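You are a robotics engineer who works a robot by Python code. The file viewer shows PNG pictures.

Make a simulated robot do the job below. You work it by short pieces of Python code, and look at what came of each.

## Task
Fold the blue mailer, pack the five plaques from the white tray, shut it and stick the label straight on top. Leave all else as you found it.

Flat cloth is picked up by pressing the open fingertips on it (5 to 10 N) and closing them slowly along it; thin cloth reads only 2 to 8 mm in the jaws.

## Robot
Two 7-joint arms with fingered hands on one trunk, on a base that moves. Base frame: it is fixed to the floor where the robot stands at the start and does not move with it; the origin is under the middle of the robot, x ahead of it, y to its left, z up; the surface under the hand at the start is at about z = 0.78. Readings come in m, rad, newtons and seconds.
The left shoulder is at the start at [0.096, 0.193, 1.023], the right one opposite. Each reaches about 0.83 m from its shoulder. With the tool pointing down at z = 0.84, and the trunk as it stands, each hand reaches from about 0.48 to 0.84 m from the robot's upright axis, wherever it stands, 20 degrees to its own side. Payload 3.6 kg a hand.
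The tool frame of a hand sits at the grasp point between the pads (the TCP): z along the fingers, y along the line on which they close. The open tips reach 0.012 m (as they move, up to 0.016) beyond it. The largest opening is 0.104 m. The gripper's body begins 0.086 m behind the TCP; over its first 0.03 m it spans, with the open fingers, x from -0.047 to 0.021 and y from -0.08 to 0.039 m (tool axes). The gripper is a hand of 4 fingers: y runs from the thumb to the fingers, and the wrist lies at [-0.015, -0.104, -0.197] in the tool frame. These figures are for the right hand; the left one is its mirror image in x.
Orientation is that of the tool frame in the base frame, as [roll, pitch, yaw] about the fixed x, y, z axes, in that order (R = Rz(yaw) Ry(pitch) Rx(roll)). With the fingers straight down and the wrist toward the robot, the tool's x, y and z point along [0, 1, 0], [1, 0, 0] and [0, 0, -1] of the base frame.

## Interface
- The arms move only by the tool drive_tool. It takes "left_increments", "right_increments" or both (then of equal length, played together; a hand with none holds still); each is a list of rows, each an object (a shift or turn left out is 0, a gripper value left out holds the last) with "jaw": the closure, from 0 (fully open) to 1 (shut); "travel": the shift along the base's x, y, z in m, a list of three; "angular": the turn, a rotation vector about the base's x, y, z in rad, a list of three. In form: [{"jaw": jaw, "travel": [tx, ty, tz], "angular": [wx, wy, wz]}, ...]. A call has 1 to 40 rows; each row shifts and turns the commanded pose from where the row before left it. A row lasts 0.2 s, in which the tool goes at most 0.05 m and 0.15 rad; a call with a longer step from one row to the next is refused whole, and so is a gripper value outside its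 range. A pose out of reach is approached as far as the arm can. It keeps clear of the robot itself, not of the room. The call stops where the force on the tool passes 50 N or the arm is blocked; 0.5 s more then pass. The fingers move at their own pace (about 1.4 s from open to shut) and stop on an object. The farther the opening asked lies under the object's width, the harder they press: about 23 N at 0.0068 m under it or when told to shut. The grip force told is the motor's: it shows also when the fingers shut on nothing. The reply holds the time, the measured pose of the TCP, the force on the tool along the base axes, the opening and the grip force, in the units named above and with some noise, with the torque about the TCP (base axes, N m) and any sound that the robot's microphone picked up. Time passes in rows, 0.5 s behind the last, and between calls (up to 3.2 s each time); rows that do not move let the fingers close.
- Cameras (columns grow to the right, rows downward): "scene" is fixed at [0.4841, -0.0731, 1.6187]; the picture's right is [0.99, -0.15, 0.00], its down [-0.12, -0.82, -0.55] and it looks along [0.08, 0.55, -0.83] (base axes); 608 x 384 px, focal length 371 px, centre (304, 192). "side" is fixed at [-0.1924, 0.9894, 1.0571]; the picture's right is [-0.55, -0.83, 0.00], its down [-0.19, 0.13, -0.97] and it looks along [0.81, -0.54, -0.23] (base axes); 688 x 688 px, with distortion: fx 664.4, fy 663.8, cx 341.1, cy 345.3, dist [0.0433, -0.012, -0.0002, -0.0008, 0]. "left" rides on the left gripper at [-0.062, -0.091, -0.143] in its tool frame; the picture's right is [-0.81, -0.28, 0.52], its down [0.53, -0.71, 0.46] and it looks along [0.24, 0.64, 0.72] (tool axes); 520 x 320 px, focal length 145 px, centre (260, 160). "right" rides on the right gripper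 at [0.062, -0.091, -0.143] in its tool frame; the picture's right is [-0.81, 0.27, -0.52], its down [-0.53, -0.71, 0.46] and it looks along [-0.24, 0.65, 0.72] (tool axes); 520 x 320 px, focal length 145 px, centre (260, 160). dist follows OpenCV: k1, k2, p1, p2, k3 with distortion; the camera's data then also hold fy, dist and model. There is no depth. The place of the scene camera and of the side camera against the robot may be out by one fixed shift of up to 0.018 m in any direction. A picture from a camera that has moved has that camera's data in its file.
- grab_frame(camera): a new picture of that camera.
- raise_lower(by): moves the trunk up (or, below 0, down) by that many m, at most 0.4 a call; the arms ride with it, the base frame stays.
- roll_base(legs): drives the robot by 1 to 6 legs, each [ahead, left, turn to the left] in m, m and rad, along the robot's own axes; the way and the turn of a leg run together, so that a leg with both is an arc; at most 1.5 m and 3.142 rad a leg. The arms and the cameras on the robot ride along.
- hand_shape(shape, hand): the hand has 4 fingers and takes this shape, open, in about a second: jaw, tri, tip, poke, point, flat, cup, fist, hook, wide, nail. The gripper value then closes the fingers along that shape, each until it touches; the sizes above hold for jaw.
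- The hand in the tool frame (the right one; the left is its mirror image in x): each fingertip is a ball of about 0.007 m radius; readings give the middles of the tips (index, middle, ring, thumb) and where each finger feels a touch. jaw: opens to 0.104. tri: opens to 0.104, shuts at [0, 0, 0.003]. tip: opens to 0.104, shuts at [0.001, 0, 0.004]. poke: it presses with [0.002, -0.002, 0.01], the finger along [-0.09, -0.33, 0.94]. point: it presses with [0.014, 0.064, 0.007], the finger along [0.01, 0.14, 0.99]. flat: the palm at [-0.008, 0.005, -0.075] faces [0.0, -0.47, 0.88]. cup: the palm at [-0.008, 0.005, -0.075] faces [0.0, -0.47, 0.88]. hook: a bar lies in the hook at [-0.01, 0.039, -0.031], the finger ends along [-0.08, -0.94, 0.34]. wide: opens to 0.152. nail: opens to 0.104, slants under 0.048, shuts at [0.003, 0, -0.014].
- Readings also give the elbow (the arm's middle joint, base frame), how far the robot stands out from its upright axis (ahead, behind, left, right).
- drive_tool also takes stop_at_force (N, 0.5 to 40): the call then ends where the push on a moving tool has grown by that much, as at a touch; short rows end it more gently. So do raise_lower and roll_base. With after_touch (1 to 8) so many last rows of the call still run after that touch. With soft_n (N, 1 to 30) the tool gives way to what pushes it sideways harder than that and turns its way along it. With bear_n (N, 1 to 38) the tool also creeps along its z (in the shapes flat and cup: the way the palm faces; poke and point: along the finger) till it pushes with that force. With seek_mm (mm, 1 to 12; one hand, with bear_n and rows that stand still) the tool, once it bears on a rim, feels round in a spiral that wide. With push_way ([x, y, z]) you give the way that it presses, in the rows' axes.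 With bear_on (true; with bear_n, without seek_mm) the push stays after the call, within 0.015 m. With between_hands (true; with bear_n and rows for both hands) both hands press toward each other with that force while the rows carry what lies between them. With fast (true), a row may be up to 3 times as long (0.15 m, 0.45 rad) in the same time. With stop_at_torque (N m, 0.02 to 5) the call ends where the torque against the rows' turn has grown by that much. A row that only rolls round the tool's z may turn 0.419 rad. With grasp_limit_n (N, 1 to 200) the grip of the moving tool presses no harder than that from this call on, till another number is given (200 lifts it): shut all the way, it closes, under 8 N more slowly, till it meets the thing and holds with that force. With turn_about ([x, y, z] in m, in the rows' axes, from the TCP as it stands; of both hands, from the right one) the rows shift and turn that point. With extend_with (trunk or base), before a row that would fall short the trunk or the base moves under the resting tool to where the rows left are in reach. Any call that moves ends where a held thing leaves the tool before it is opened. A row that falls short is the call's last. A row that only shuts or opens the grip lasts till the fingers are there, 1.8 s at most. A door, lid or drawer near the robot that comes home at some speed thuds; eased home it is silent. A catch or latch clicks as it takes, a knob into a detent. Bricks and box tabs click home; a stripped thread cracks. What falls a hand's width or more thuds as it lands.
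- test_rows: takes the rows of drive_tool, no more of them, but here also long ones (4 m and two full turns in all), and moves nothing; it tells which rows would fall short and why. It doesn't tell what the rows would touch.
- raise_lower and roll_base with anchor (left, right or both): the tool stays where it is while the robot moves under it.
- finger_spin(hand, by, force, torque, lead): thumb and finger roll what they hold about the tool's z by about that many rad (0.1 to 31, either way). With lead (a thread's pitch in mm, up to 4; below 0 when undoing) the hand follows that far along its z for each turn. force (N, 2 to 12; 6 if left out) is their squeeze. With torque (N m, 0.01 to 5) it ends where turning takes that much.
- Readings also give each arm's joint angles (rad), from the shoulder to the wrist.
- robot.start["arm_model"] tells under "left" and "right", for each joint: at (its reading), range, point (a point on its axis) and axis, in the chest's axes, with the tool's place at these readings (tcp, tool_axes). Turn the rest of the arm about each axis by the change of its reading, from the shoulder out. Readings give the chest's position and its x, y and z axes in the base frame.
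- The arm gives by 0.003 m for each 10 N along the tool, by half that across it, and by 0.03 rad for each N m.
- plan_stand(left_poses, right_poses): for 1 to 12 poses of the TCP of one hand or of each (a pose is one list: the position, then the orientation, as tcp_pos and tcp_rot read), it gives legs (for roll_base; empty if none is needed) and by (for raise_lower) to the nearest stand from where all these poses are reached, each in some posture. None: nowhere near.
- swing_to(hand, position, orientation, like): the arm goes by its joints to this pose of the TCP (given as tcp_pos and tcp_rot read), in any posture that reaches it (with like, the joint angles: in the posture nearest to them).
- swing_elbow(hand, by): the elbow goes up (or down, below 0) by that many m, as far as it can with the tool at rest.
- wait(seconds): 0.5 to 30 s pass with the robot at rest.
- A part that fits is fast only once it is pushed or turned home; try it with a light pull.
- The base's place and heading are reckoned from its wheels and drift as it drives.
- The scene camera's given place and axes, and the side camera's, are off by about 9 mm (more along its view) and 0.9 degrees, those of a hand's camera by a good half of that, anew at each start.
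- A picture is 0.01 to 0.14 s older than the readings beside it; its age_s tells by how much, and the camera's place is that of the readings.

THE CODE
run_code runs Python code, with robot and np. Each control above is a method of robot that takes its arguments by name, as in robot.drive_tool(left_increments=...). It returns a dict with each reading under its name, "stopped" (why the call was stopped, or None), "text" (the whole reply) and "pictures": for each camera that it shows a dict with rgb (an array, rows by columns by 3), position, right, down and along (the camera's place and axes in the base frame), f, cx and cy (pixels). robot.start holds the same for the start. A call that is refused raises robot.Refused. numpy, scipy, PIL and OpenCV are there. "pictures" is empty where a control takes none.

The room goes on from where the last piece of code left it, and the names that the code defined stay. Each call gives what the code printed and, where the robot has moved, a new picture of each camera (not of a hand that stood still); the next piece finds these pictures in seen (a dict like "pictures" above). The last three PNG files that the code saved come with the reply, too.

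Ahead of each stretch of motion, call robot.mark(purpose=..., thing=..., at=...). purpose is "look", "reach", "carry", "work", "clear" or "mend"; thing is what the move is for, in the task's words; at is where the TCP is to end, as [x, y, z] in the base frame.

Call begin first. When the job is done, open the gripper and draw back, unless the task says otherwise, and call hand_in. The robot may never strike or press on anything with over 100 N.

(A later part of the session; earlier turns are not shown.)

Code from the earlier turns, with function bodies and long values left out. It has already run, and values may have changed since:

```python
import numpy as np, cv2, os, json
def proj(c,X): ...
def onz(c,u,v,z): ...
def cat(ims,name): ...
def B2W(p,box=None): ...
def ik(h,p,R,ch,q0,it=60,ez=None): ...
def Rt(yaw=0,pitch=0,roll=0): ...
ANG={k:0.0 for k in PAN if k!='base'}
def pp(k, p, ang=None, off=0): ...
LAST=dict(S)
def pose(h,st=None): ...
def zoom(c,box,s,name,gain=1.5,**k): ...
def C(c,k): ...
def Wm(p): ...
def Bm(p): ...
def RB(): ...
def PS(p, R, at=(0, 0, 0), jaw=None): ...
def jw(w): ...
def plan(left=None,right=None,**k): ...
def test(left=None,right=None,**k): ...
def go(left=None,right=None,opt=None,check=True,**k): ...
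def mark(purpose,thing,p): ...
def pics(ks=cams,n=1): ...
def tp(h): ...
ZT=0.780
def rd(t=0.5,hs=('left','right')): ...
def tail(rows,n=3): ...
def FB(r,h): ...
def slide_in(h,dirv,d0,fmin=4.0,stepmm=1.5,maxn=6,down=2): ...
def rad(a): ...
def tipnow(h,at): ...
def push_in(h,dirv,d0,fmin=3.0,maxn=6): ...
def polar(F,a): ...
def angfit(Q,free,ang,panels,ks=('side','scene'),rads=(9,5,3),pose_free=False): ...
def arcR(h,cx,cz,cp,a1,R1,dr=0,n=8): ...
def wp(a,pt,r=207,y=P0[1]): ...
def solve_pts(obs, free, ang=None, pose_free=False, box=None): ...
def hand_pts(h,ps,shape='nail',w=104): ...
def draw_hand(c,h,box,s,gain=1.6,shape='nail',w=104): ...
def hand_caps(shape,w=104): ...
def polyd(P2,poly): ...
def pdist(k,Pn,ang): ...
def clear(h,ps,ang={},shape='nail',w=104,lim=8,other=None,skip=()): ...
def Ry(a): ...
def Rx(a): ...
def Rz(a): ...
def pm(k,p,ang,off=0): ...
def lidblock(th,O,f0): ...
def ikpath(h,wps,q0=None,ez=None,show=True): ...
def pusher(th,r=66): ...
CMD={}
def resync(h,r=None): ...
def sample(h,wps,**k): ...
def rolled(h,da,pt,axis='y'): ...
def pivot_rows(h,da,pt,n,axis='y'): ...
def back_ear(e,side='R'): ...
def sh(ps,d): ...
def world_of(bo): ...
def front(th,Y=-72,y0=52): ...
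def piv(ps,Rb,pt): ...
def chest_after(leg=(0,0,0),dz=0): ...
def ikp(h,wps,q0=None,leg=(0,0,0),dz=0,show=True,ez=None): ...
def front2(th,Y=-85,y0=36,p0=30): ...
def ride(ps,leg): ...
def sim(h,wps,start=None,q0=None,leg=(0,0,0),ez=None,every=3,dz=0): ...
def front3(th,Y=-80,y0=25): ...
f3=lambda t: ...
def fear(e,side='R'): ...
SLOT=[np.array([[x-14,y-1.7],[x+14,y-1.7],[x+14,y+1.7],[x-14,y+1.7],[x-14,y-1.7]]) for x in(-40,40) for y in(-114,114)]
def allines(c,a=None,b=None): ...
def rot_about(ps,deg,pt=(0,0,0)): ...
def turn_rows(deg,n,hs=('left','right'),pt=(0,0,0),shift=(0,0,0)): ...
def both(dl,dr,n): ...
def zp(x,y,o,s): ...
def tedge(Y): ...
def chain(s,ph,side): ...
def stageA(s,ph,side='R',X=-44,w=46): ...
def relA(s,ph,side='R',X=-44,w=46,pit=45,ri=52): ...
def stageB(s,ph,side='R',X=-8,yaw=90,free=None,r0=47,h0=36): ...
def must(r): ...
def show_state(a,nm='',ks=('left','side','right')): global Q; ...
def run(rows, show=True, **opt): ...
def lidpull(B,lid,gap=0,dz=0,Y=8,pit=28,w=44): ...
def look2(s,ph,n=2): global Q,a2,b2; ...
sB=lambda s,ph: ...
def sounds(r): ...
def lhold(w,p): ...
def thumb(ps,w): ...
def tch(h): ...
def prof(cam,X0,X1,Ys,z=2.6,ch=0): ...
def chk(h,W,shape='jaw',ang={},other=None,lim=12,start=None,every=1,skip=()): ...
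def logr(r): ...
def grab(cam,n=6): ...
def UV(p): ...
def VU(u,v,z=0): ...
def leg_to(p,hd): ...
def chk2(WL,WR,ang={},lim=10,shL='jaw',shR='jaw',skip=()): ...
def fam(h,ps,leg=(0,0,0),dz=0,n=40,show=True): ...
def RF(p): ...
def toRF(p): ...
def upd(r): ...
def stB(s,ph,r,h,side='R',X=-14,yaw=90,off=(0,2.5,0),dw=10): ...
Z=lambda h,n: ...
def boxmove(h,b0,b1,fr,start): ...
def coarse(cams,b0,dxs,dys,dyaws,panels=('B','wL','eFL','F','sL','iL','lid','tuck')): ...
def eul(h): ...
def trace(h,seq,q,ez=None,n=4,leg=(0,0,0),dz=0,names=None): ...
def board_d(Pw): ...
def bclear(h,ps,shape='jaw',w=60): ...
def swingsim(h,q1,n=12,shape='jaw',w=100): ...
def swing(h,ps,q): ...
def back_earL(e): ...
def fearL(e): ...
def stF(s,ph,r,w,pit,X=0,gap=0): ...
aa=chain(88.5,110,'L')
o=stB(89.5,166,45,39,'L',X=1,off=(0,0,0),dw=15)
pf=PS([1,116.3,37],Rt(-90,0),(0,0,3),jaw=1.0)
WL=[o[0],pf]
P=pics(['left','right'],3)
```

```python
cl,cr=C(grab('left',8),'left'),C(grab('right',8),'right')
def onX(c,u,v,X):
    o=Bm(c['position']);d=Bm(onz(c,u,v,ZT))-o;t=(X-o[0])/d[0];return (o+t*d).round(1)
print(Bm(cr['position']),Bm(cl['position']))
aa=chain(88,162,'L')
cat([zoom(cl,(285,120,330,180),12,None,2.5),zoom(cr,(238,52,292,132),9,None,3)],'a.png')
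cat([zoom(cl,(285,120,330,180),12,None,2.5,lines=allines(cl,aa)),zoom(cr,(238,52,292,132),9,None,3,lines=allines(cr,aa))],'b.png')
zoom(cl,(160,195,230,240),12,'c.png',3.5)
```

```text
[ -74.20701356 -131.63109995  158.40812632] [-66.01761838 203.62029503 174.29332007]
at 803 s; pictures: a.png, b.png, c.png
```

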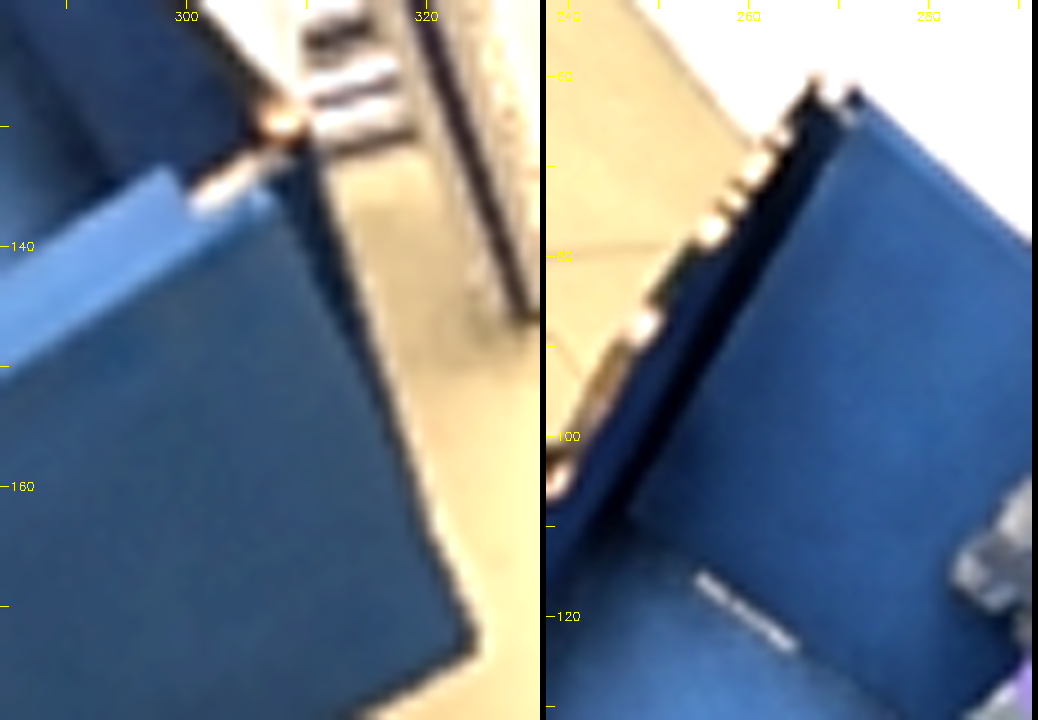

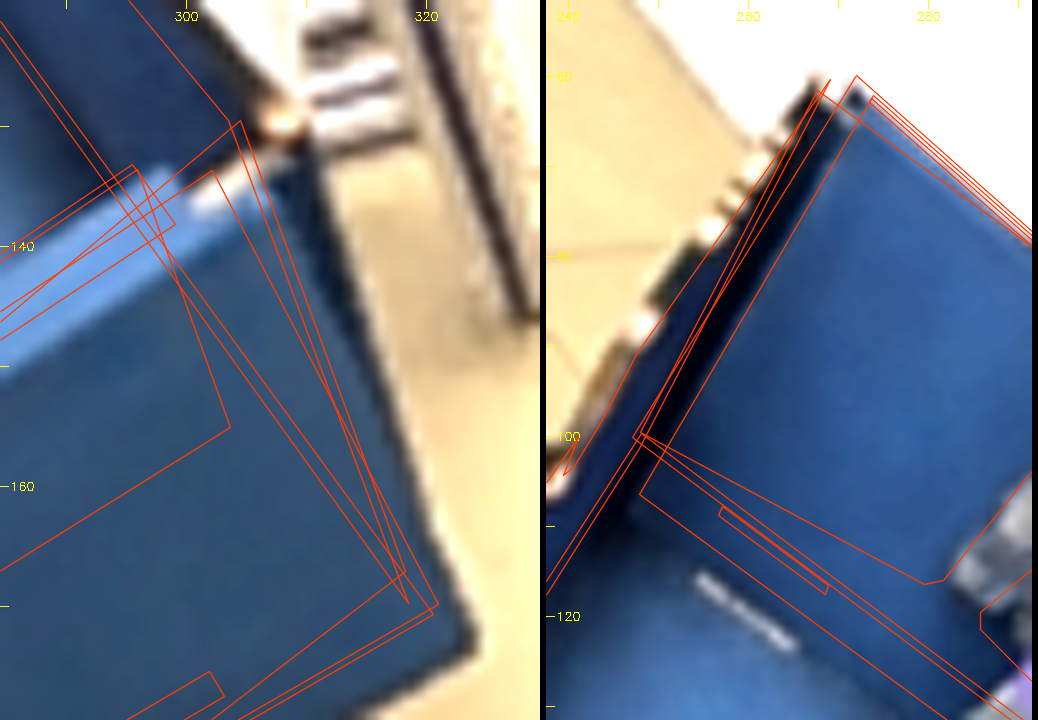

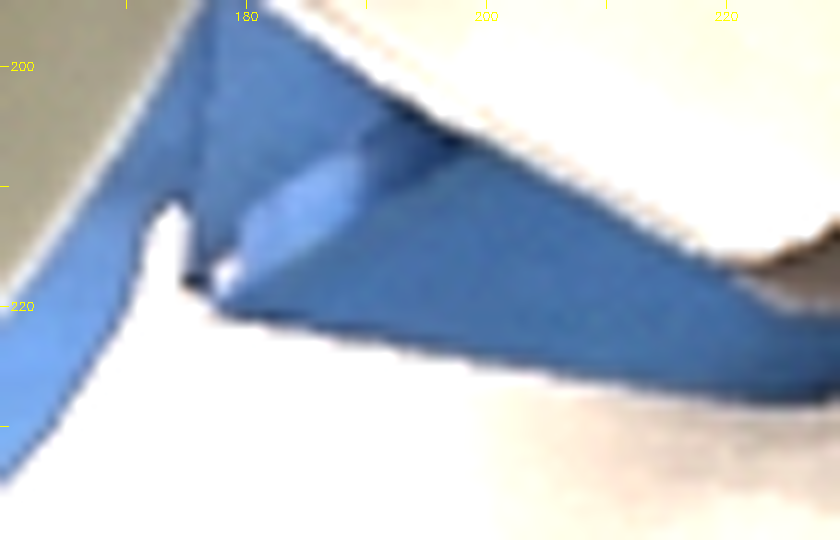

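```python
pf=PS([0,115.5,43],Rt(-90,10),(0,0,3),jaw=1.0)
print(Bm(pf[0]),Bm(CMD['left'][0]))
r=run(tail(plan([pf],None,n=6),5),grasp_limit_n=200);tch('left')
P=pics(['left','right'],3)
cat([zoom(P['left'],(230,100,380,260),4,None,2.5),zoom(P['right'],(230,40,370,170),4.5,None,2.5)],'a.png')
```

```text
[  0.         116.02094453  45.95442326] [  1.  116.3  40. ]
t 805.6 stopped: None
   left [ -2.  117.4  43. ] F [ 1.7  6.3 -0.4] w 0.0154 ff 22.7 touch [0, 1, 2, 3] 
   right [ -9.  -40.3  15.6] F [-1.  -0.9 23.3] w 0.0614 ff 0.6 touch [0, 3] bear
left tips [array([ -7.9, 108.1,  43.1]), array([  9.2, 105.4,  43.2]), array([ 24.9, 104.9,  45.8]), array([ -2. , 127.9,  39.8])] touch [array([ -8.2, 111.2,  41.9]), array([  9.4, 110.8,  42.2]), array([ 25.4, 112.1,  45.5]), array([ -2. , 122.4,  39.9])]
at 806 s; pictures: scene, left, side, a.png
```

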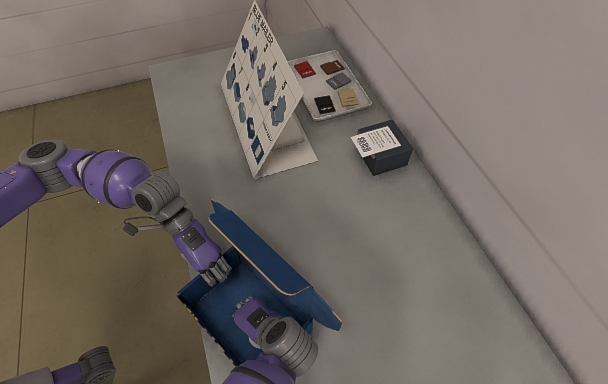

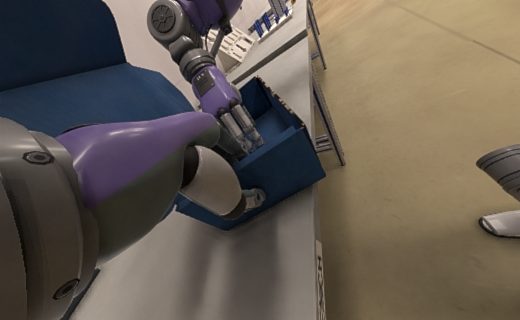

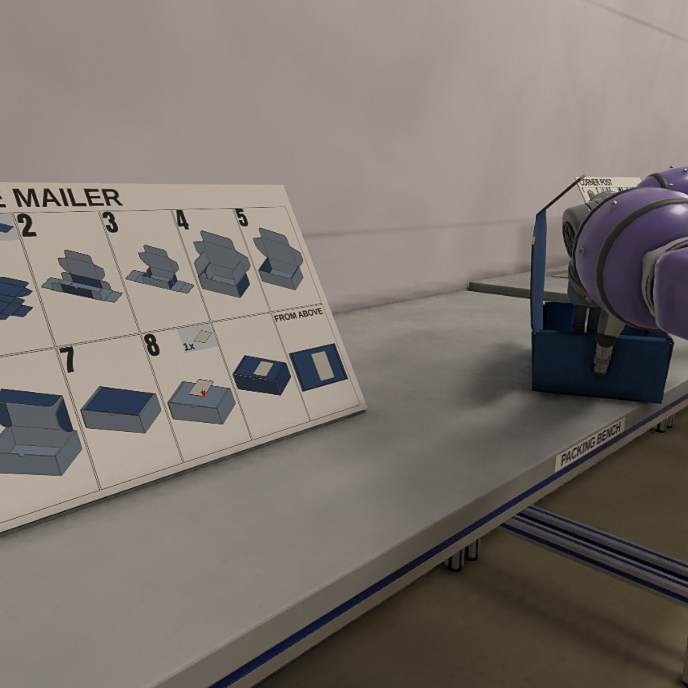

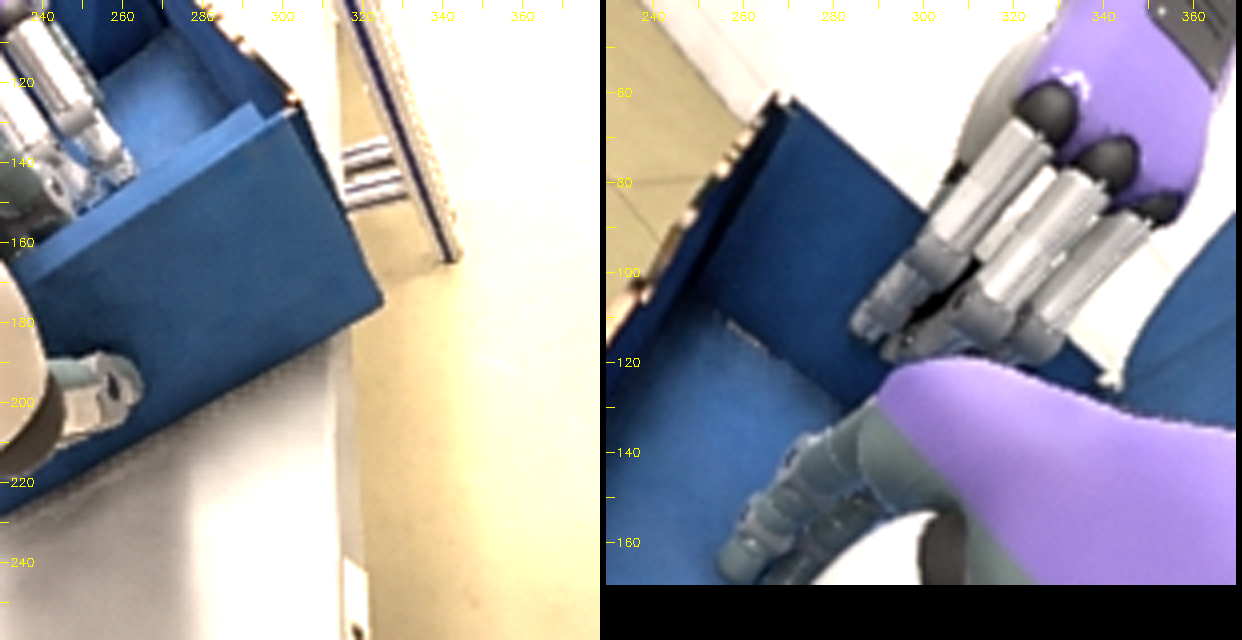

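```python
pf=PS([0,118.3,43.5],Rt(-90,14),(0,0,3),jaw=1.0)
r=run(tail(plan([pf],None,n=4),5));tch('left')
P=pics(['left','right'],5)
cat([zoom(P['left'],(270,110,340,190),7,None,2.5),zoom(P['right'],(238,52,292,132),7,None,3,lines=[proj(P['right'],B2W(pp('base',s,None,1.3))) for s in SLOT])],'a.png')
```

```text
!! left off its command by [-3.4  1.2 -3. ]
t 807.7 stopped: None
   left [ -3.4 120.2  43.4] F [ 0.8  3.2 -0. ] w 0.0111 ff 22.8 touch [0, 1, 2, 3] 
   right [ -9.1 -40.5  15.6] F [-0.8 -0.5 23.6] w 0.0613 ff 0.7 touch [0, 3] bear
left tips [array([ -9.1, 111. ,  42.5]), array([  6.4, 109.9,  43.2]), array([ 24.6, 109.2,  47.4]), array([ -3.9, 129. ,  40.5])] touch [array([ -9.3, 115.2,  42.4]), array([  7. , 115.5,  43.5]), array([ 23.4, 115.2,  47.7]), array([ -3.2, 125.1,  39.5])]
at 808 s; pictures: scene, left, side, a.png
```

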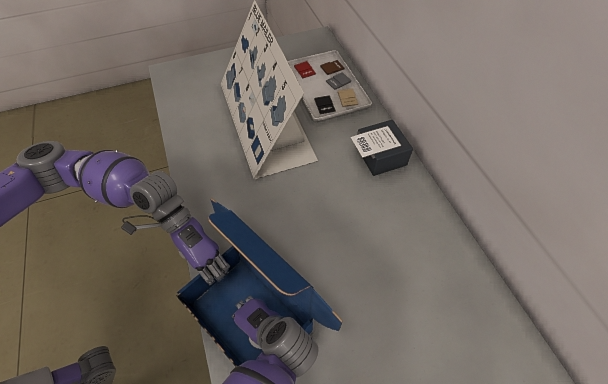

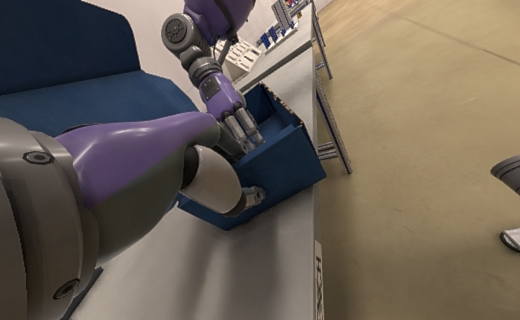

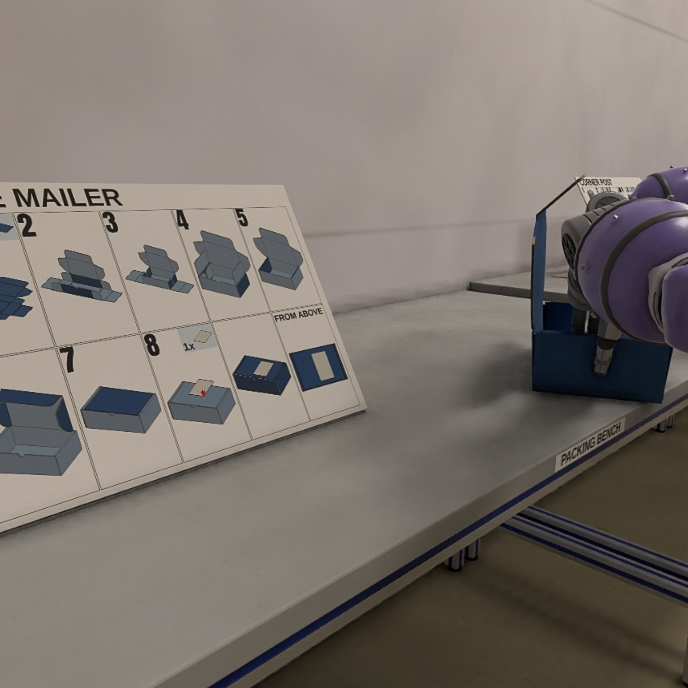

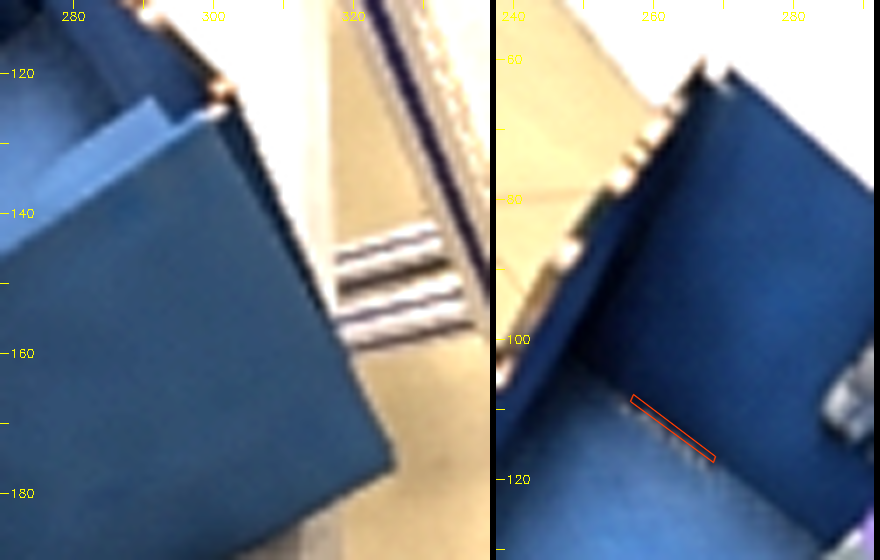

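```python
pf=PS([0,118.8,42],Rt(-90,-6),(0,0,3),jaw=1.0)
assert test([pf],None)
r=run(tail(plan([pf],None,n=8),3));tch('left')
P=pics(['left','right'],5)
cat([zoom(P['left'],(270,110,340,190),7,None,2.5),zoom(P['right'],(238,52,292,132),7,None,3)],'a.png')
```

```text
4 rows: ['every row is in reach']
t 810.0 stopped: None
   left [ -2.8 118.   43.3] F [1.9 0.6 0.4] w 0.0101 ff 23.7 touch [0, 1, 2, 3] 
   right [ -9.2 -40.6  15.6] F [-0.4 -0.7 23.5] w 0.0613 ff 0.7 touch [0, 3] bear
left tips [array([ -9.1, 110.7,  40.7]), array([  8.5, 108.9,  40.2]), array([ 24.6, 109.5,  43. ]), array([ -4.1, 128. ,  42.6])] touch [array([-10.4, 114.5,  40.2]), array([  8.4, 113.5,  41.3]), array([ 23.8, 114.7,  43.9]), array([ -3.9, 125. ,  43. ])]
at 810 s; pictures: scene, left, side, a.png
```

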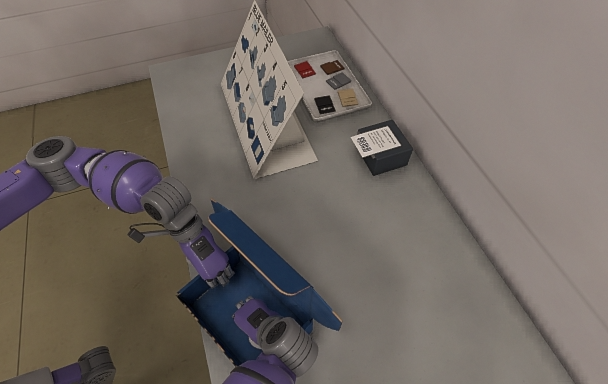

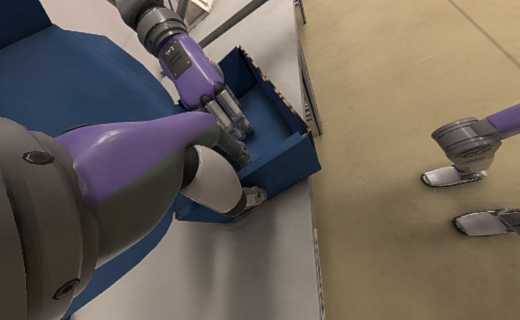

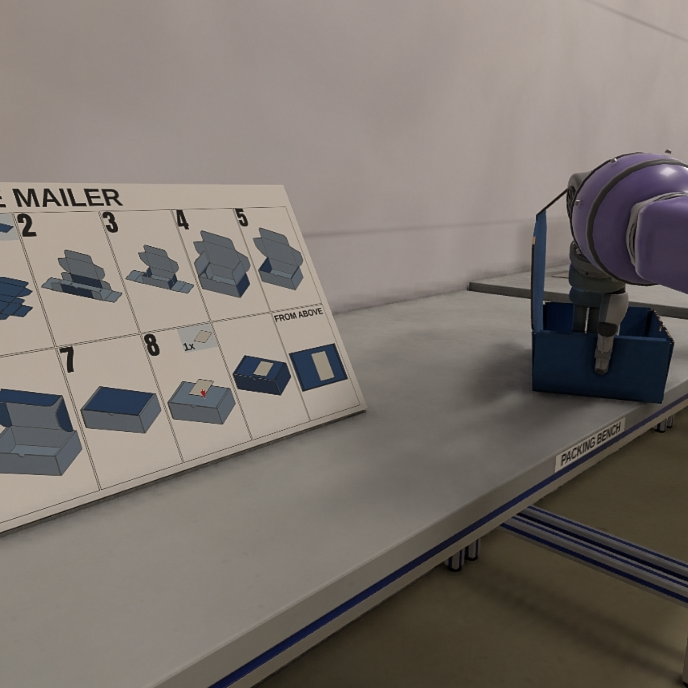

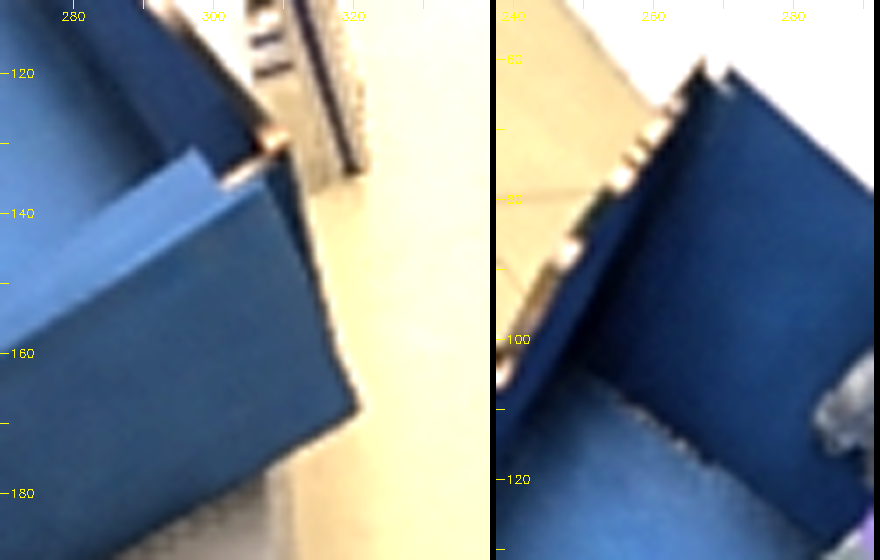

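```python
ANG.update(sL=90,tL=75,iL=105,eFL=90,eBL=90,F=84.5,B=85)
lp=PS([0,118.8,42],Rt(-90,0),(0,0,3));oth=hand_pts('left',lp,'jaw',10)
print(LAST['right_joint angles'])
res=[]
for yaw in(15,25,35,45,55,65):
  for pit in(15,25,35,45):
    for roll in(-20,-10,0,10):
      w=22;ps=PS([-63,116,89.5],Rt(yaw,pit,roll),(6,w/2+7,4))
      Pn,Rr,N=hand_pts('right',ps,'jaw',w)
      D=(np.linalg.norm(Pn[:,None]-oth[0][None],axis=2)-Rr[:,None]-oth[1][None]).min()
      th=Bm(ps[0]+ps[1]@np.array([0,-w/2-7.5,2.5])/1000);mid=Bm(ps[0]+ps[1]@np.array([-11,w/2+7,4])/1000)
      q,e,pts=ik('right',ps[0],ps[1],chest_after(),LAST['right_joint angles'])
      cf=[x for x in clear('right',ps,{},'jaw',w,lim=3) if x.startswith('th') or x.startswith('palm')]
      if D>8 and e<0.001:res.append((round(D),yaw,pit,roll,th.round(),mid.round(),q.round(2),round(float(np.linalg.norm(pts[5]-pts[1])),3),cf))
for x in res:print(x)
```

```text
[2.318, 0.667, -1.89, 1.222, -0.74, 1.22, 1.684]
(27, 15, 15, -20, array([-97., 102.,  83.]), array([-60., 100.,  95.]), array([ 2.93,  0.34, -2.22,  2.43,  0.75, -1.2 ,  1.79]), 0.265, [])
(23, 15, 15, -10, array([-96., 101.,  82.]), array([-59., 100.,  92.]), array([ 2.92,  0.49, -2.25,  2.43,  0.68, -1.02,  1.78]), 0.264, [])
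(23, 15, 25, 10, array([-94., 101.,  74.]), array([-57., 100.,  87.]), array([ 2.9 ,  0.71, -2.48,  2.45,  0.05, -0.71,  2.2 ]), 0.259, ['th-F 1'])
(29, 15, 45, 10, array([-87., 103.,  64.]), array([-57., 100.,  87.]), array([ 1.9 ,  1.05, -1.71,  2.48, -0.35, -0.81,  1.74]), 0.251, ['th-F -4'])
(20, 25, 25, 0, array([-91.,  96.,  75.]), array([-56., 101.,  90.]), array([ 2.9 ,  0.71, -2.46,  2.44,  0.09, -0.68,  1.99]), 0.262, ['th-F -1'])
(15, 25, 25, 10, array([-91.,  96.,  74.]), array([-55., 101.,  87.]), array([ 2.86,  0.81, -2.46,  2.36, -0.02, -0.43,  2.08]), 0.283, ['th-F -2'])
(26, 25, 35, 0, array([-88.,  98.,  70.]), array([-56., 101.,  90.]), array([ 2.78,  0.76, -2.49,  2.48, -0.27, -0.83,  2.13]), 0.251, ['th-F -3'])
(22, 25, 35, 10, array([-88.,  98.,  69.]), array([-54., 102.,  87.]), array([ 2.71,  0.9 , -2.43,  2.39, -0.41, -0.55,  2.24]), 0.275, ['th-F -4'])
(27, 25, 45, 0, array([-85.,  99.,  65.]), array([-56., 101.,  90.]), array([ 2.12,  1.04, -1.92,  2.47, -0.4 , -0.79,  1.75]), 0.253, ['th-F -6'])
(23, 25, 45, 10, array([-84.,  99.,  64.]), array([-54., 102.,  87.]), array([ 2.21,  1.08, -2.01,  2.38, -0.58, -0.53,  2.06]), 0.278, ['th-F -7'])
(20, 35, 15, -20, array([-90.,  91.,  83.]), array([-55., 102.,  95.]), array([ 1.15,  0.1 , -0.42,  2.44, -2.81,  1.85,  2.96]), 0.262, ['th-F -0'])
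(20, 35, 25, -10, array([-88.,  92.,  76.]), array([-54., 102.,  92.]), array([ 2.91,  0.7 , -2.46,  2.44,  0.06, -0.67,  1.83]), 0.261, ['th-F -5'])
(14, 35, 25, 0, array([-87.,  92.,  75.]), array([-53., 102.,  90.]), array([ 2.94,  0.74, -2.53,  2.35, -0.12, -0.41,  2.06]), 0.285, ['th-F -5'])
(24, 35, 35, -10, array([-85.,  93.,  71.]), array([-55., 101.,  92.]), array([ 2.72,  0.83, -2.41,  2.47, -0.25, -0.78,  1.89]), 0.253, ['th-F -6'])
(20, 35, 35, 0, array([-85.,  93.,  70.]), array([-53., 102.,  90.]), array([ 2.79,  0.85, -2.5 ,  2.38, -0.48, -0.53,  2.21]), 0.278, ['th-F -7'])
(14, 35, 35, 10, array([-84.,  94.,  69.]), array([-52., 103.,  87.]), array([ 2.67,  0.96, -2.37,  2.27, -0.76, -0.26,  2.5 ]), 0.307, ['th-F -7'])
(25, 35, 45, -10, array([-82.,  96.,  65.]), array([-55., 101.,  92.]), array([ 2.19,  1.03, -2.  ,  2.46, -0.45, -0.75,  1.7 ]), 0.256, ['th-F -9'])
(22, 35, 45, 0, array([-82.,  96.,  65.]), array([-53., 102.,  90.]), array([ 2.32,  1.06, -2.11,  2.37, -0.63, -0.51,  2.03]), 0.281, ['th-F -8'])
(18, 35, 45, 10, array([-81.,  96.,  64.]), array([-52., 103.,  87.]), array([ 1.91,  1.13, -1.63,  2.25, -0.57, -0.15,  1.98]), 0.311, ['th-F -8'])
(20, 45, 25, -20, array([-84.,  88.,  77.]), array([-53., 103.,  95.]), array([ 1.05,  0.35, -0.36,  2.45, -2.51,  1.45,  2.96]), 0.259, ['th-F -8'])
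(15, 45, 25, -10, array([-83.,  88.,  76.]), array([-52., 103.,  92.]), array([ 2.9 ,  0.78, -2.48,  2.36, -0.06, -0.4 ,  1.78]), 0.285, ['th-F -9'])
(8, 45, 25, 0, array([-83.,  88.,  75.]), array([-51., 104.,  90.]), array([ 2.91,  0.78, -2.53,  2.24, -0.59, -0.16,  2.4 ]), 0.314, ['th-F -8'])
(23, 45, 35, -20, array([-82.,  90.,  71.]), array([-54., 102.,  94.]), array([ 2.75,  0.8 , -2.48,  2.47, -0.37, -0.78,  1.85]), 0.254, ['th-F -8'])
(19, 45, 35, -10, array([-81.,  90.,  71.]), array([-52., 103.,  92.]), array([ 2.77,  0.87, -2.48,  2.37, -0.51, -0.5 ,  2.07]), 0.28, ['th-F -7'])
(14, 45, 35, 0, array([-81.,  90.,  70.]), array([-51., 104.,  90.]), array([ 2.7 ,  0.94, -2.39,  2.26, -0.84, -0.24,  2.45]), 0.31, ['th-F -9'])
(24, 45, 45, -20, array([-79.,  92.,  66.]), array([-55., 102.,  94.]), array([ 2.15,  1.05, -1.96,  2.45, -0.51, -0.69,  1.59]), 0.26, ['th-F -7'])
(20, 45, 45, -10, array([-79.,  92.,  65.]), array([-53., 103.,  92.]), array([ 2.32,  1.07, -2.1 ,  2.36, -0.7 , -0.46,  1.96]), 0.284, ['th-F -9'])
(17, 45, 45, 0, array([-78.,  93.,  65.]), array([-51., 104.,  90.]), array([ 1.95,  1.13, -1.65,  2.24, -0.61, -0.11,  1.92]), 0.314, ['th-F -7'])
(12, 45, 45, 10, array([-77.,  93.,  64.]), array([-50., 106.,  87.]), array([ 1.82,  1.1 , -1.48,  2.11, -0.31,  0.16,  1.7 ]), 0.348, ['th-F -8'])
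(16, 55, 25, -20, array([-79.,  85.,  77.]), array([-51., 105.,  95.]), array([ 2.91,  0.77, -2.51,  2.36, -0.25, -0.4 ,  1.78]), 0.283, ['th-F -4'])
(11, 55, 25, -10, array([-78.,  85.,  76.]), array([-50., 105.,  92.]), array([ 2.92,  0.77, -2.54,  2.24, -0.73, -0.17,  2.37]), 0.314, ['th-F -4'])
(19, 55, 35, -20, array([-77.,  87.,  71.]), array([-52., 104.,  94.]), array([ 2.63,  0.96, -2.33,  2.37, -0.47, -0.42,  1.77]), 0.282, ['th-F -7'])
(14, 55, 35, -10, array([-76.,  87.,  71.]), array([-50., 105.,  92.]), array([ 2.63,  0.98, -2.3 ,  2.25, -0.84, -0.18,  2.26]), 0.312, ['th-F -6'])
(20, 55, 45, -20, array([-75.,  90.,  66.]), array([-52., 103.,  94.]), array([ 2.2 ,  1.1 , -1.98,  2.34, -0.76, -0.39,  1.85]), 0.289, ['th-F -8'])
(16, 55, 45, -10, array([-74.,  90.,  65.]), array([-50., 105.,  92.]), array([ 1.89,  1.13, -1.57,  2.23, -0.62, -0.05,  1.78]), 0.318, ['th-F -7'])
(12, 55, 45, 0, array([-73.,  91.,  65.]), array([-49., 106.,  90.]), array([ 1.85,  1.1 , -1.49,  2.09, -0.34,  0.21,  1.62]), 0.351, ['th-F -7'])
(14, 65, 25, -20, array([-73.,  83.,  77.]), array([-50., 107.,  95.]), array([ 2.91,  0.78, -2.54,  2.25, -0.93, -0.19,  2.35]), 0.313, ['th-F -0'])
(8, 65, 25, -10, array([-72.,  83.,  76.]), array([-48., 108.,  92.]), array([ 2.55,  0.96, -2.07,  2.12, -0.98,  0.23,  2.38]), 0.346, ['th-F 1'])
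(15, 65, 35, -20, array([-72.,  85.,  71.]), array([-50., 106.,  94.]), array([ 2.49,  1.03, -2.15,  2.24, -0.87, -0.11,  2.08]), 0.315, ['th-F -3'])
(10, 65, 35, -10, array([-71.,  85.,  71.]), array([-49., 107.,  92.]), array([ 2.22,  1.06, -1.8 ,  2.11, -0.69,  0.21,  1.96]), 0.348, ['th-F -1'])
(16, 65, 45, -20, array([-70.,  88.,  66.]), array([-50., 106.,  94.]), array([ 1.76,  1.12, -1.43,  2.2 , -0.5 ,  0.03,  1.51]), 0.324, ['th-F -7'])
(13, 65, 45, -10, array([-70.,  89.,  65.]), array([-49., 107.,  92.]), array([ 1.83,  1.09, -1.46,  2.08, -0.34,  0.25,  1.49]), 0.356, ['th-F -6'])
at 810 s; pictures: none, as the robot has not moved
```

```python
resync('right')
p0=pose('right')
for yaw,pit,roll in((50,20,-20),(58,22,-20),(65,22,-24),(58,15,-25),(70,20,-30),(50,28,-12)):
    w=3;RT=Rt(yaw,pit,roll);pt=PS([-62,116,97],RT,(6,w/2+7,4),jaw=jw(w));ps=sh(pt,[0,0,-8])
    Pn,Rr,N=hand_pts('right',ps,'jaw',w);D=(np.linalg.norm(Pn[:,None]-oth[0][None],axis=2)-Rr[:,None]-oth[1][None]).min()
    WR=[(*sh(p0,[-3,0,14])[:2],jw(56)),PS([-36,-30,70],Rt(86,2),jaw=jw(36)),PS([-52,5,108],Rt(80,8,-6),jaw=jw(16)),PS([-70,70,112],Rt((yaw+72)/2,pit*0.8,roll*0.8),jaw=jw(w)),sh(pt,[0,-3,7]),pt]
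    print(yaw,pit,roll,'D',round(D),clear('right',ps,{},'jaw',w,lim=5));test(None,WR+[ps])
```

```text
50 20 -20 D 15 ['f-eFL 5', 'f-sL 2', 'f-tL 1', 'f-iL 1']
13 rows: ['every row is in reach']
58 22 -20 D 14 ['f-eFL 4', 'f-sL 2', 'f-tL 0', 'f-iL 0']
12 rows: ['every row is in reach']
65 22 -24 D 14 ['f-eFL 4', 'f-sL 2', 'f-tL 0', 'f-iL 0']
11 rows: ['every row is in reach']
58 15 -25 D 14 ['f-eFL 4', 'f-sL 2', 'f-tL 1', 'f-iL 1']
12 rows: ['every row is in reach']
70 20 -30 D 14 ['f-eFL 4', 'f-sL 2', 'f-tL 0', 'f-iL 0']
11 rows: ['every row is in reach']
50 28 -12 D 13 ['f-eFL 4', 'f-sL 2', 'f-tL 0', 'f-iL 0']
13 rows: ['every row is in reach']
at 810 s; pictures: scene, side
```

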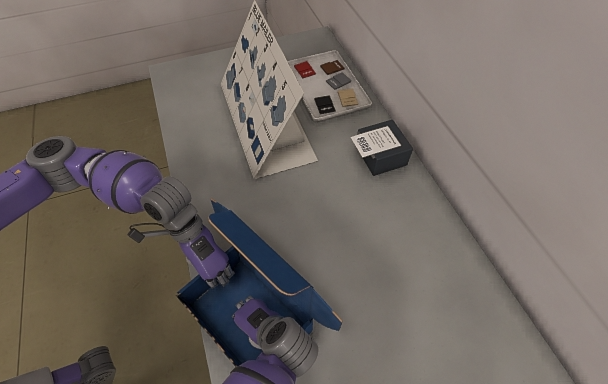

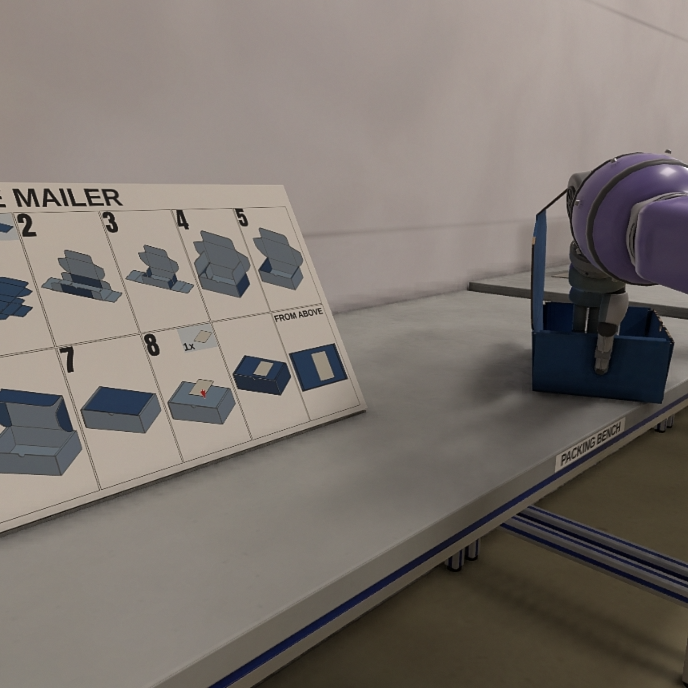

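```python
import inspect
P=pics(['scene','side','left','right'])
from PIL import Image
print(P.keys(), P['scene'].keys())
for k in ['scene','side','left']:
    im=Image.fromarray(P[k]['rgb']);im=im.resize((im.width*2,im.height*2),Image.LANCZOS);im.save(f'/tmp/a_{k}.png')
print(LAST['text'])
```

```text
dict_keys(['scene', 'side', 'left', 'right']) dict_keys(['position', 'right', 'down', 'along', 'f', 'cx', 'cy', 'age_s', 'rgb'])
time_s: 810.0
left_tcp_pos: [0.3103, 0.2562, 0.8233]
left_tcp_rot: [-3.041, 0.005, 0.638]
left_force: [0.8, 1.5, 0.8]
left_mean force: [1.15, 1.67, 0.37]
left_moment: [-0.1, -0.04, -0.01]
left_gripper_width: 0.0101
left_finger_force: 23.7
left_shape: jaw
left_fingertips: [[-0.0062, 0.0075, 0.0019], [0.0114, 0.0093, 0.0021], [0.0275, 0.0083, -0.0007], [-0.0013, -0.0099, 0.0017]]
left_touch: [[-0.0075, 0.0038, 0.0027], [0.0113, 0.0046, 0.0015], [0.0266, 0.003, -0.0011], [-0.0011, -0.007, 0.001]]
left_joint angles: [2.08, 0.536, -1.375, 1.607, -1.524, 1.178, 2.852]
left_elbow: [0.0308, 0.4855, 0.9956]
right_tcp_pos: [0.4004, 0.1256, 0.7956]
right_tcp_rot: [3.137, 0.006, -2.53]
right_force: [-1.1, -0.2, 24.4]
right_mean force: [0.09, -0.77, 23.49]
right_still pressing with: 24
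right_moment: [-0.23, 0.07, 0.0]
right_gripper_width: 0.0613
right_finger_force: 0.7
right_shape: jaw
right_fingertips: [[0.0061, 0.0369, 0.004], [-0.0113, 0.0367, 0.0034], [-0.0278, 0.0378, 0.0008], [0.0007, -0.0395, 0.0029]]
right_touch: [[0.0095, 0.0398, 0.0119], -, -, [0.0036, -0.0429, 0.01]]
right_joint angles: [2.318, 0.667, -1.89, 1.222, -0.74, 1.22, 1.684]
right_elbow: [0.2787, -0.1589, 1.0462]
left joints allow a turn about the tool's z of: [1.571, 0.0]
trunk travel left (down, up): [-0.253, 0.283]
robot x, y, heading: [-0.189, 0.0396, 0.392]
stands out: [0.664, 0.292, 0.398, 0.436]
chest position: [-0.1203, 0.0708, 1.0378]
chest axes: [[0.7429, 0.3065, -0.5951], [-0.3818, 0.9243, -0.0005], [0.5499, 0.2275, 0.8037]]
stops so far: 1, the hardest at 56 N
at 810 s; pictures: a_scene.png, a_side.png, a_left.png
```

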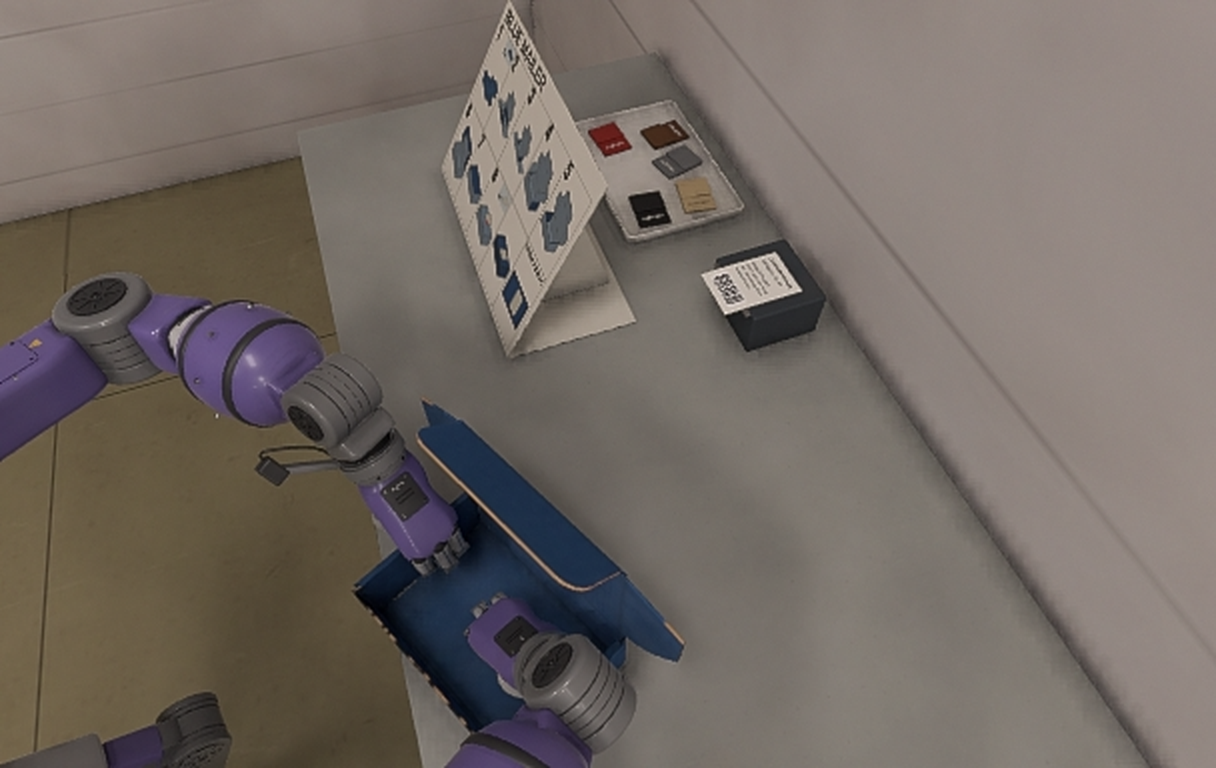

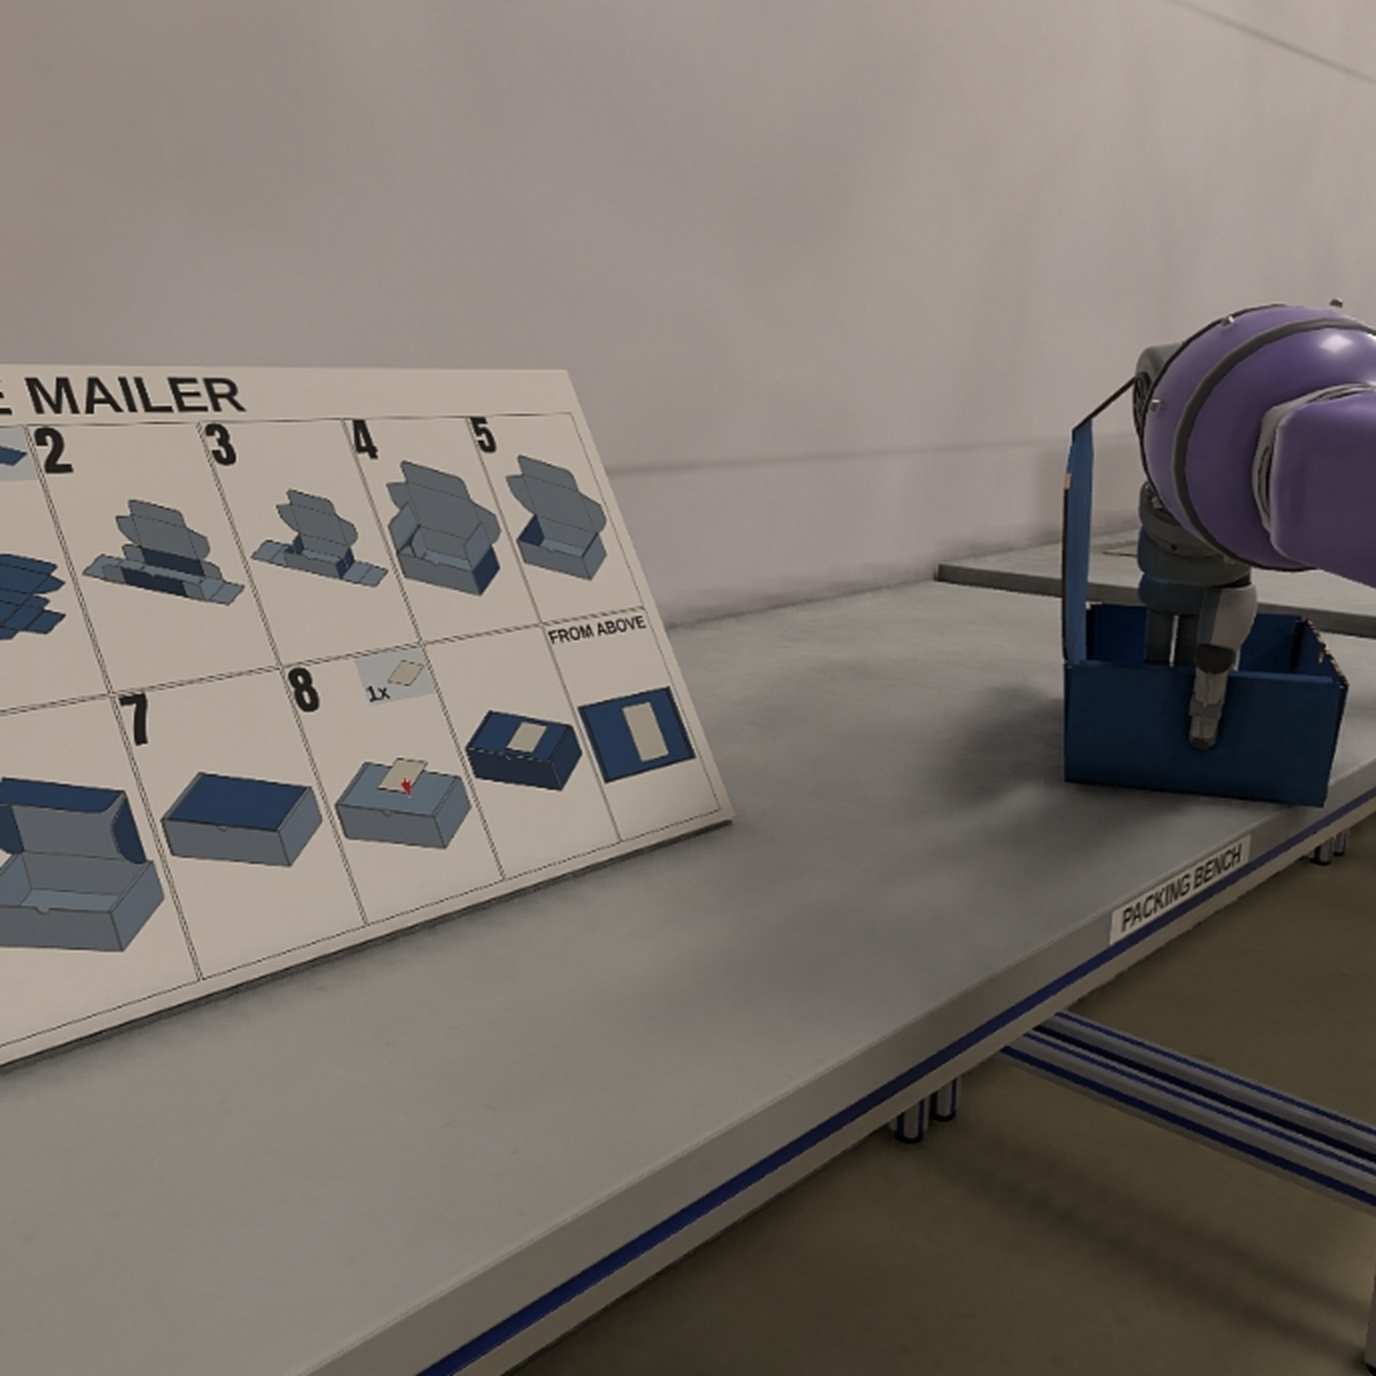

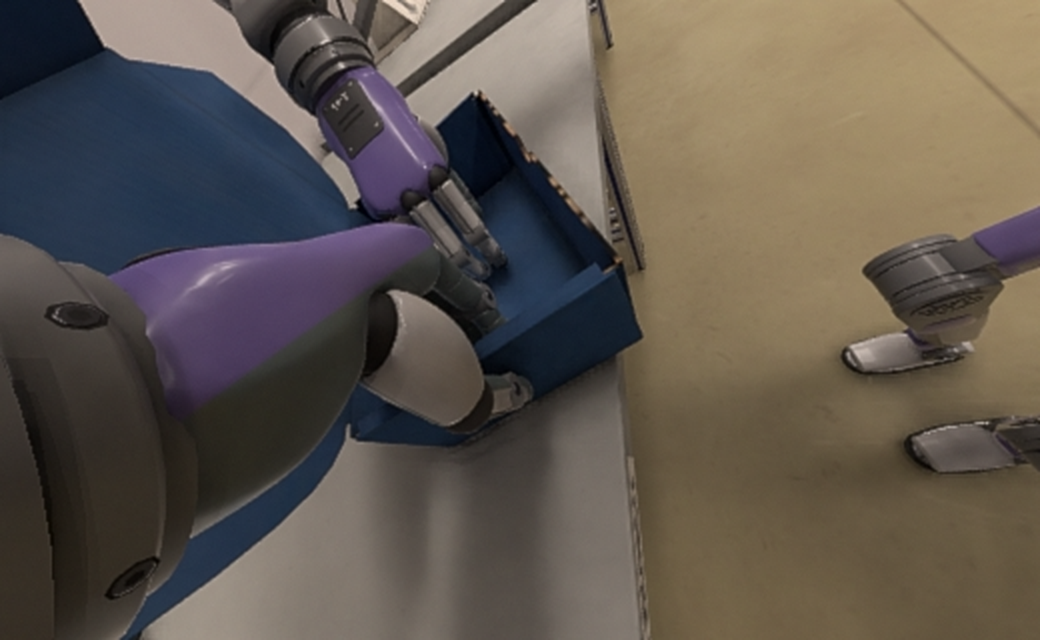

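```python
print('UV press',UV(Wm([-62,116,0])),UV(Wm([-76,121,0])),UV(Wm([76,121,0])),UV(Wm([-76,-121,0])))
tch('left');print(eul('left'),eul('right'))
print(Bm(CMD['left'][0]),Bm(CMD['right'][0]))
p0=pose('right'); w=3; RT=Rt(58,22,-20); pt=PS([-62,116,97],RT,(6,w/2+7,4),jaw=jw(w)); 
WR=[(*sh(p0,[-3,0,14])[:2],jw(56)),PS([-36,-30,70],Rt(86,2),jaw=jw(36)),PS([-52,5,108],Rt(80,8,-6),jaw=jw(16)),PS([-70,70,112],Rt(65,18,-16),jaw=jw(w)),sh(pt,[0,-3,7]),pt]
A=dict(ANG,tL=88,iL=92)
for nm,pl in (('now',pose('left')),('p0',PS([-3,118,43],Rt(-90,0)))):
    o=hand_pts('left',pl,'jaw',10)
    print(nm, clear('right',sh(pt,[0,0,-12]),A,shape='jaw',w=3,other=o,lim=10))
```

```text
UV press [0.00053947 0.2368356  0.00001164] [-0.01424361  0.235267    0.00001164] [0.1227078  0.30120872 0.00001164] [0.09074256 0.01722594 0.00001164]
left tips [array([ -9.1, 110.7,  40.7]), array([  8.5, 108.9,  40.2]), array([ 24.6, 109.5,  43. ]), array([ -4.1, 128. ,  42.6])] touch [array([-10.4, 114.5,  40.2]), array([  8.4, 113.5,  41.3]), array([ 23.8, 114.7,  43.9]), array([ -3.9, 125. ,  43. ])]
[-90.4  -5.8  -0.3] [88.1  0.3 -0.3]
[  0.         118.48641461  44.98356569] [ -9.11021848 -40.44473127   8.52315063]
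now ['th-F 7', 'th-eFL 10', 'f-eFL 1', 'f-sL -1', 'th-tL 6', 'f-tL -2', 'th-iL 6', 'f-iL -2', 'f-other palm 14']
p0 ['th-F 7', 'th-eFL 10', 'f-eFL 1', 'f-sL -1', 'th-tL 6', 'f-tL -2', 'th-iL 6', 'f-iL -2', 'f-other palm 12']
at 810 s; pictures: none, as the robot has not moved
```

```python
w=3; RT=Rt(58,22,-20); pt=PS([-60,116.5,97],RT,(6,w/2+7,4),jaw=jw(w))
mark('work','left inner wall of the blue mailer',pt)
r=run({'left_increments':[dict(jaw=1.0)]},grasp_limit_n=12)
resync('right');p0=pose('right')
WR=[(*sh(p0,[-3,0,14])[:2],jw(56)),PS([-36,-30,70],Rt(86,2),jaw=jw(36)),PS([-52,5,108],Rt(80,8,-6),jaw=jw(16)),PS([-70,70,112],Rt(65,18,-16),jaw=jw(w)),sh(pt,[0,-3,7]),pt]
chk('right',WR,ang=A,other=hand_pts('left',pose('left'),'jaw',10),lim=6)
assert test(right=WR)
r=go(right=WR,check=False)
tch('right');tch('left')
```

```text
t 810.7 stopped: None
   left [ -3.1 118.2  43.2] F [2.  0.3 0.4] w 0.0109 ff 13.2 touch [0, 1, 2, 3] 
   right [ -9.2 -40.6  15.6] F [-0.4 -0.2 24. ] w 0.0613 ff 0.3 touch [0, 3] bear
   0 [ -9. -41.   8.] ['th-base -4', 'f-base -4', 'f-table -2']
   5 [-55.  12. 109.] ['f-other palm 35']
   6 [-62.  30. 110.] ['f-other palm 26']
   7 [-67.  47. 112.] ['f-other palm 19']
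   8 [-70.  63. 112.] ['f-other palm 14']
   9 [-68.  80. 112.] ['f-other palm 8']
   10 [-63.  96. 109.] ['f-other palm 4']
   11 [-62. 106.  99.] ['f-other palm 9']
11 rows: ['every row is in reach']
  !! right off its command by [-1.5 -2.  -6.5]
t 815.8 stopped: None
   left [ -1.9 116.6  43.3] F [ 0.8 -0.1  2.5] w 0.0097 ff 12.2 touch [0, 1, 3] 
   right [-63.2 103.7  92.7] F [-0.7  0.8 -0.1] w 0.0031 ff 0.0 touch [] 
right tips [array([-61.1, 114.1,  90.6]), array([-48.1, 104.3,  96.3]), array([-37.4,  93.6, 104.6]), array([-66.3,  95.5,  86.5])] touch []
left tips [array([ -6.8, 107.8,  39.6]), array([  8.8, 107.2,  40.4]), array([ 25.9, 107.1,  42.1]), array([ -2. , 128. ,  42.1])] touch [array([ -8. , 112.5,  40.3]), array([  8.2, 112.5,  40.4]), None, array([ -2.2, 122.9,  41.8])]
at 816 s; pictures: scene, right, side
```

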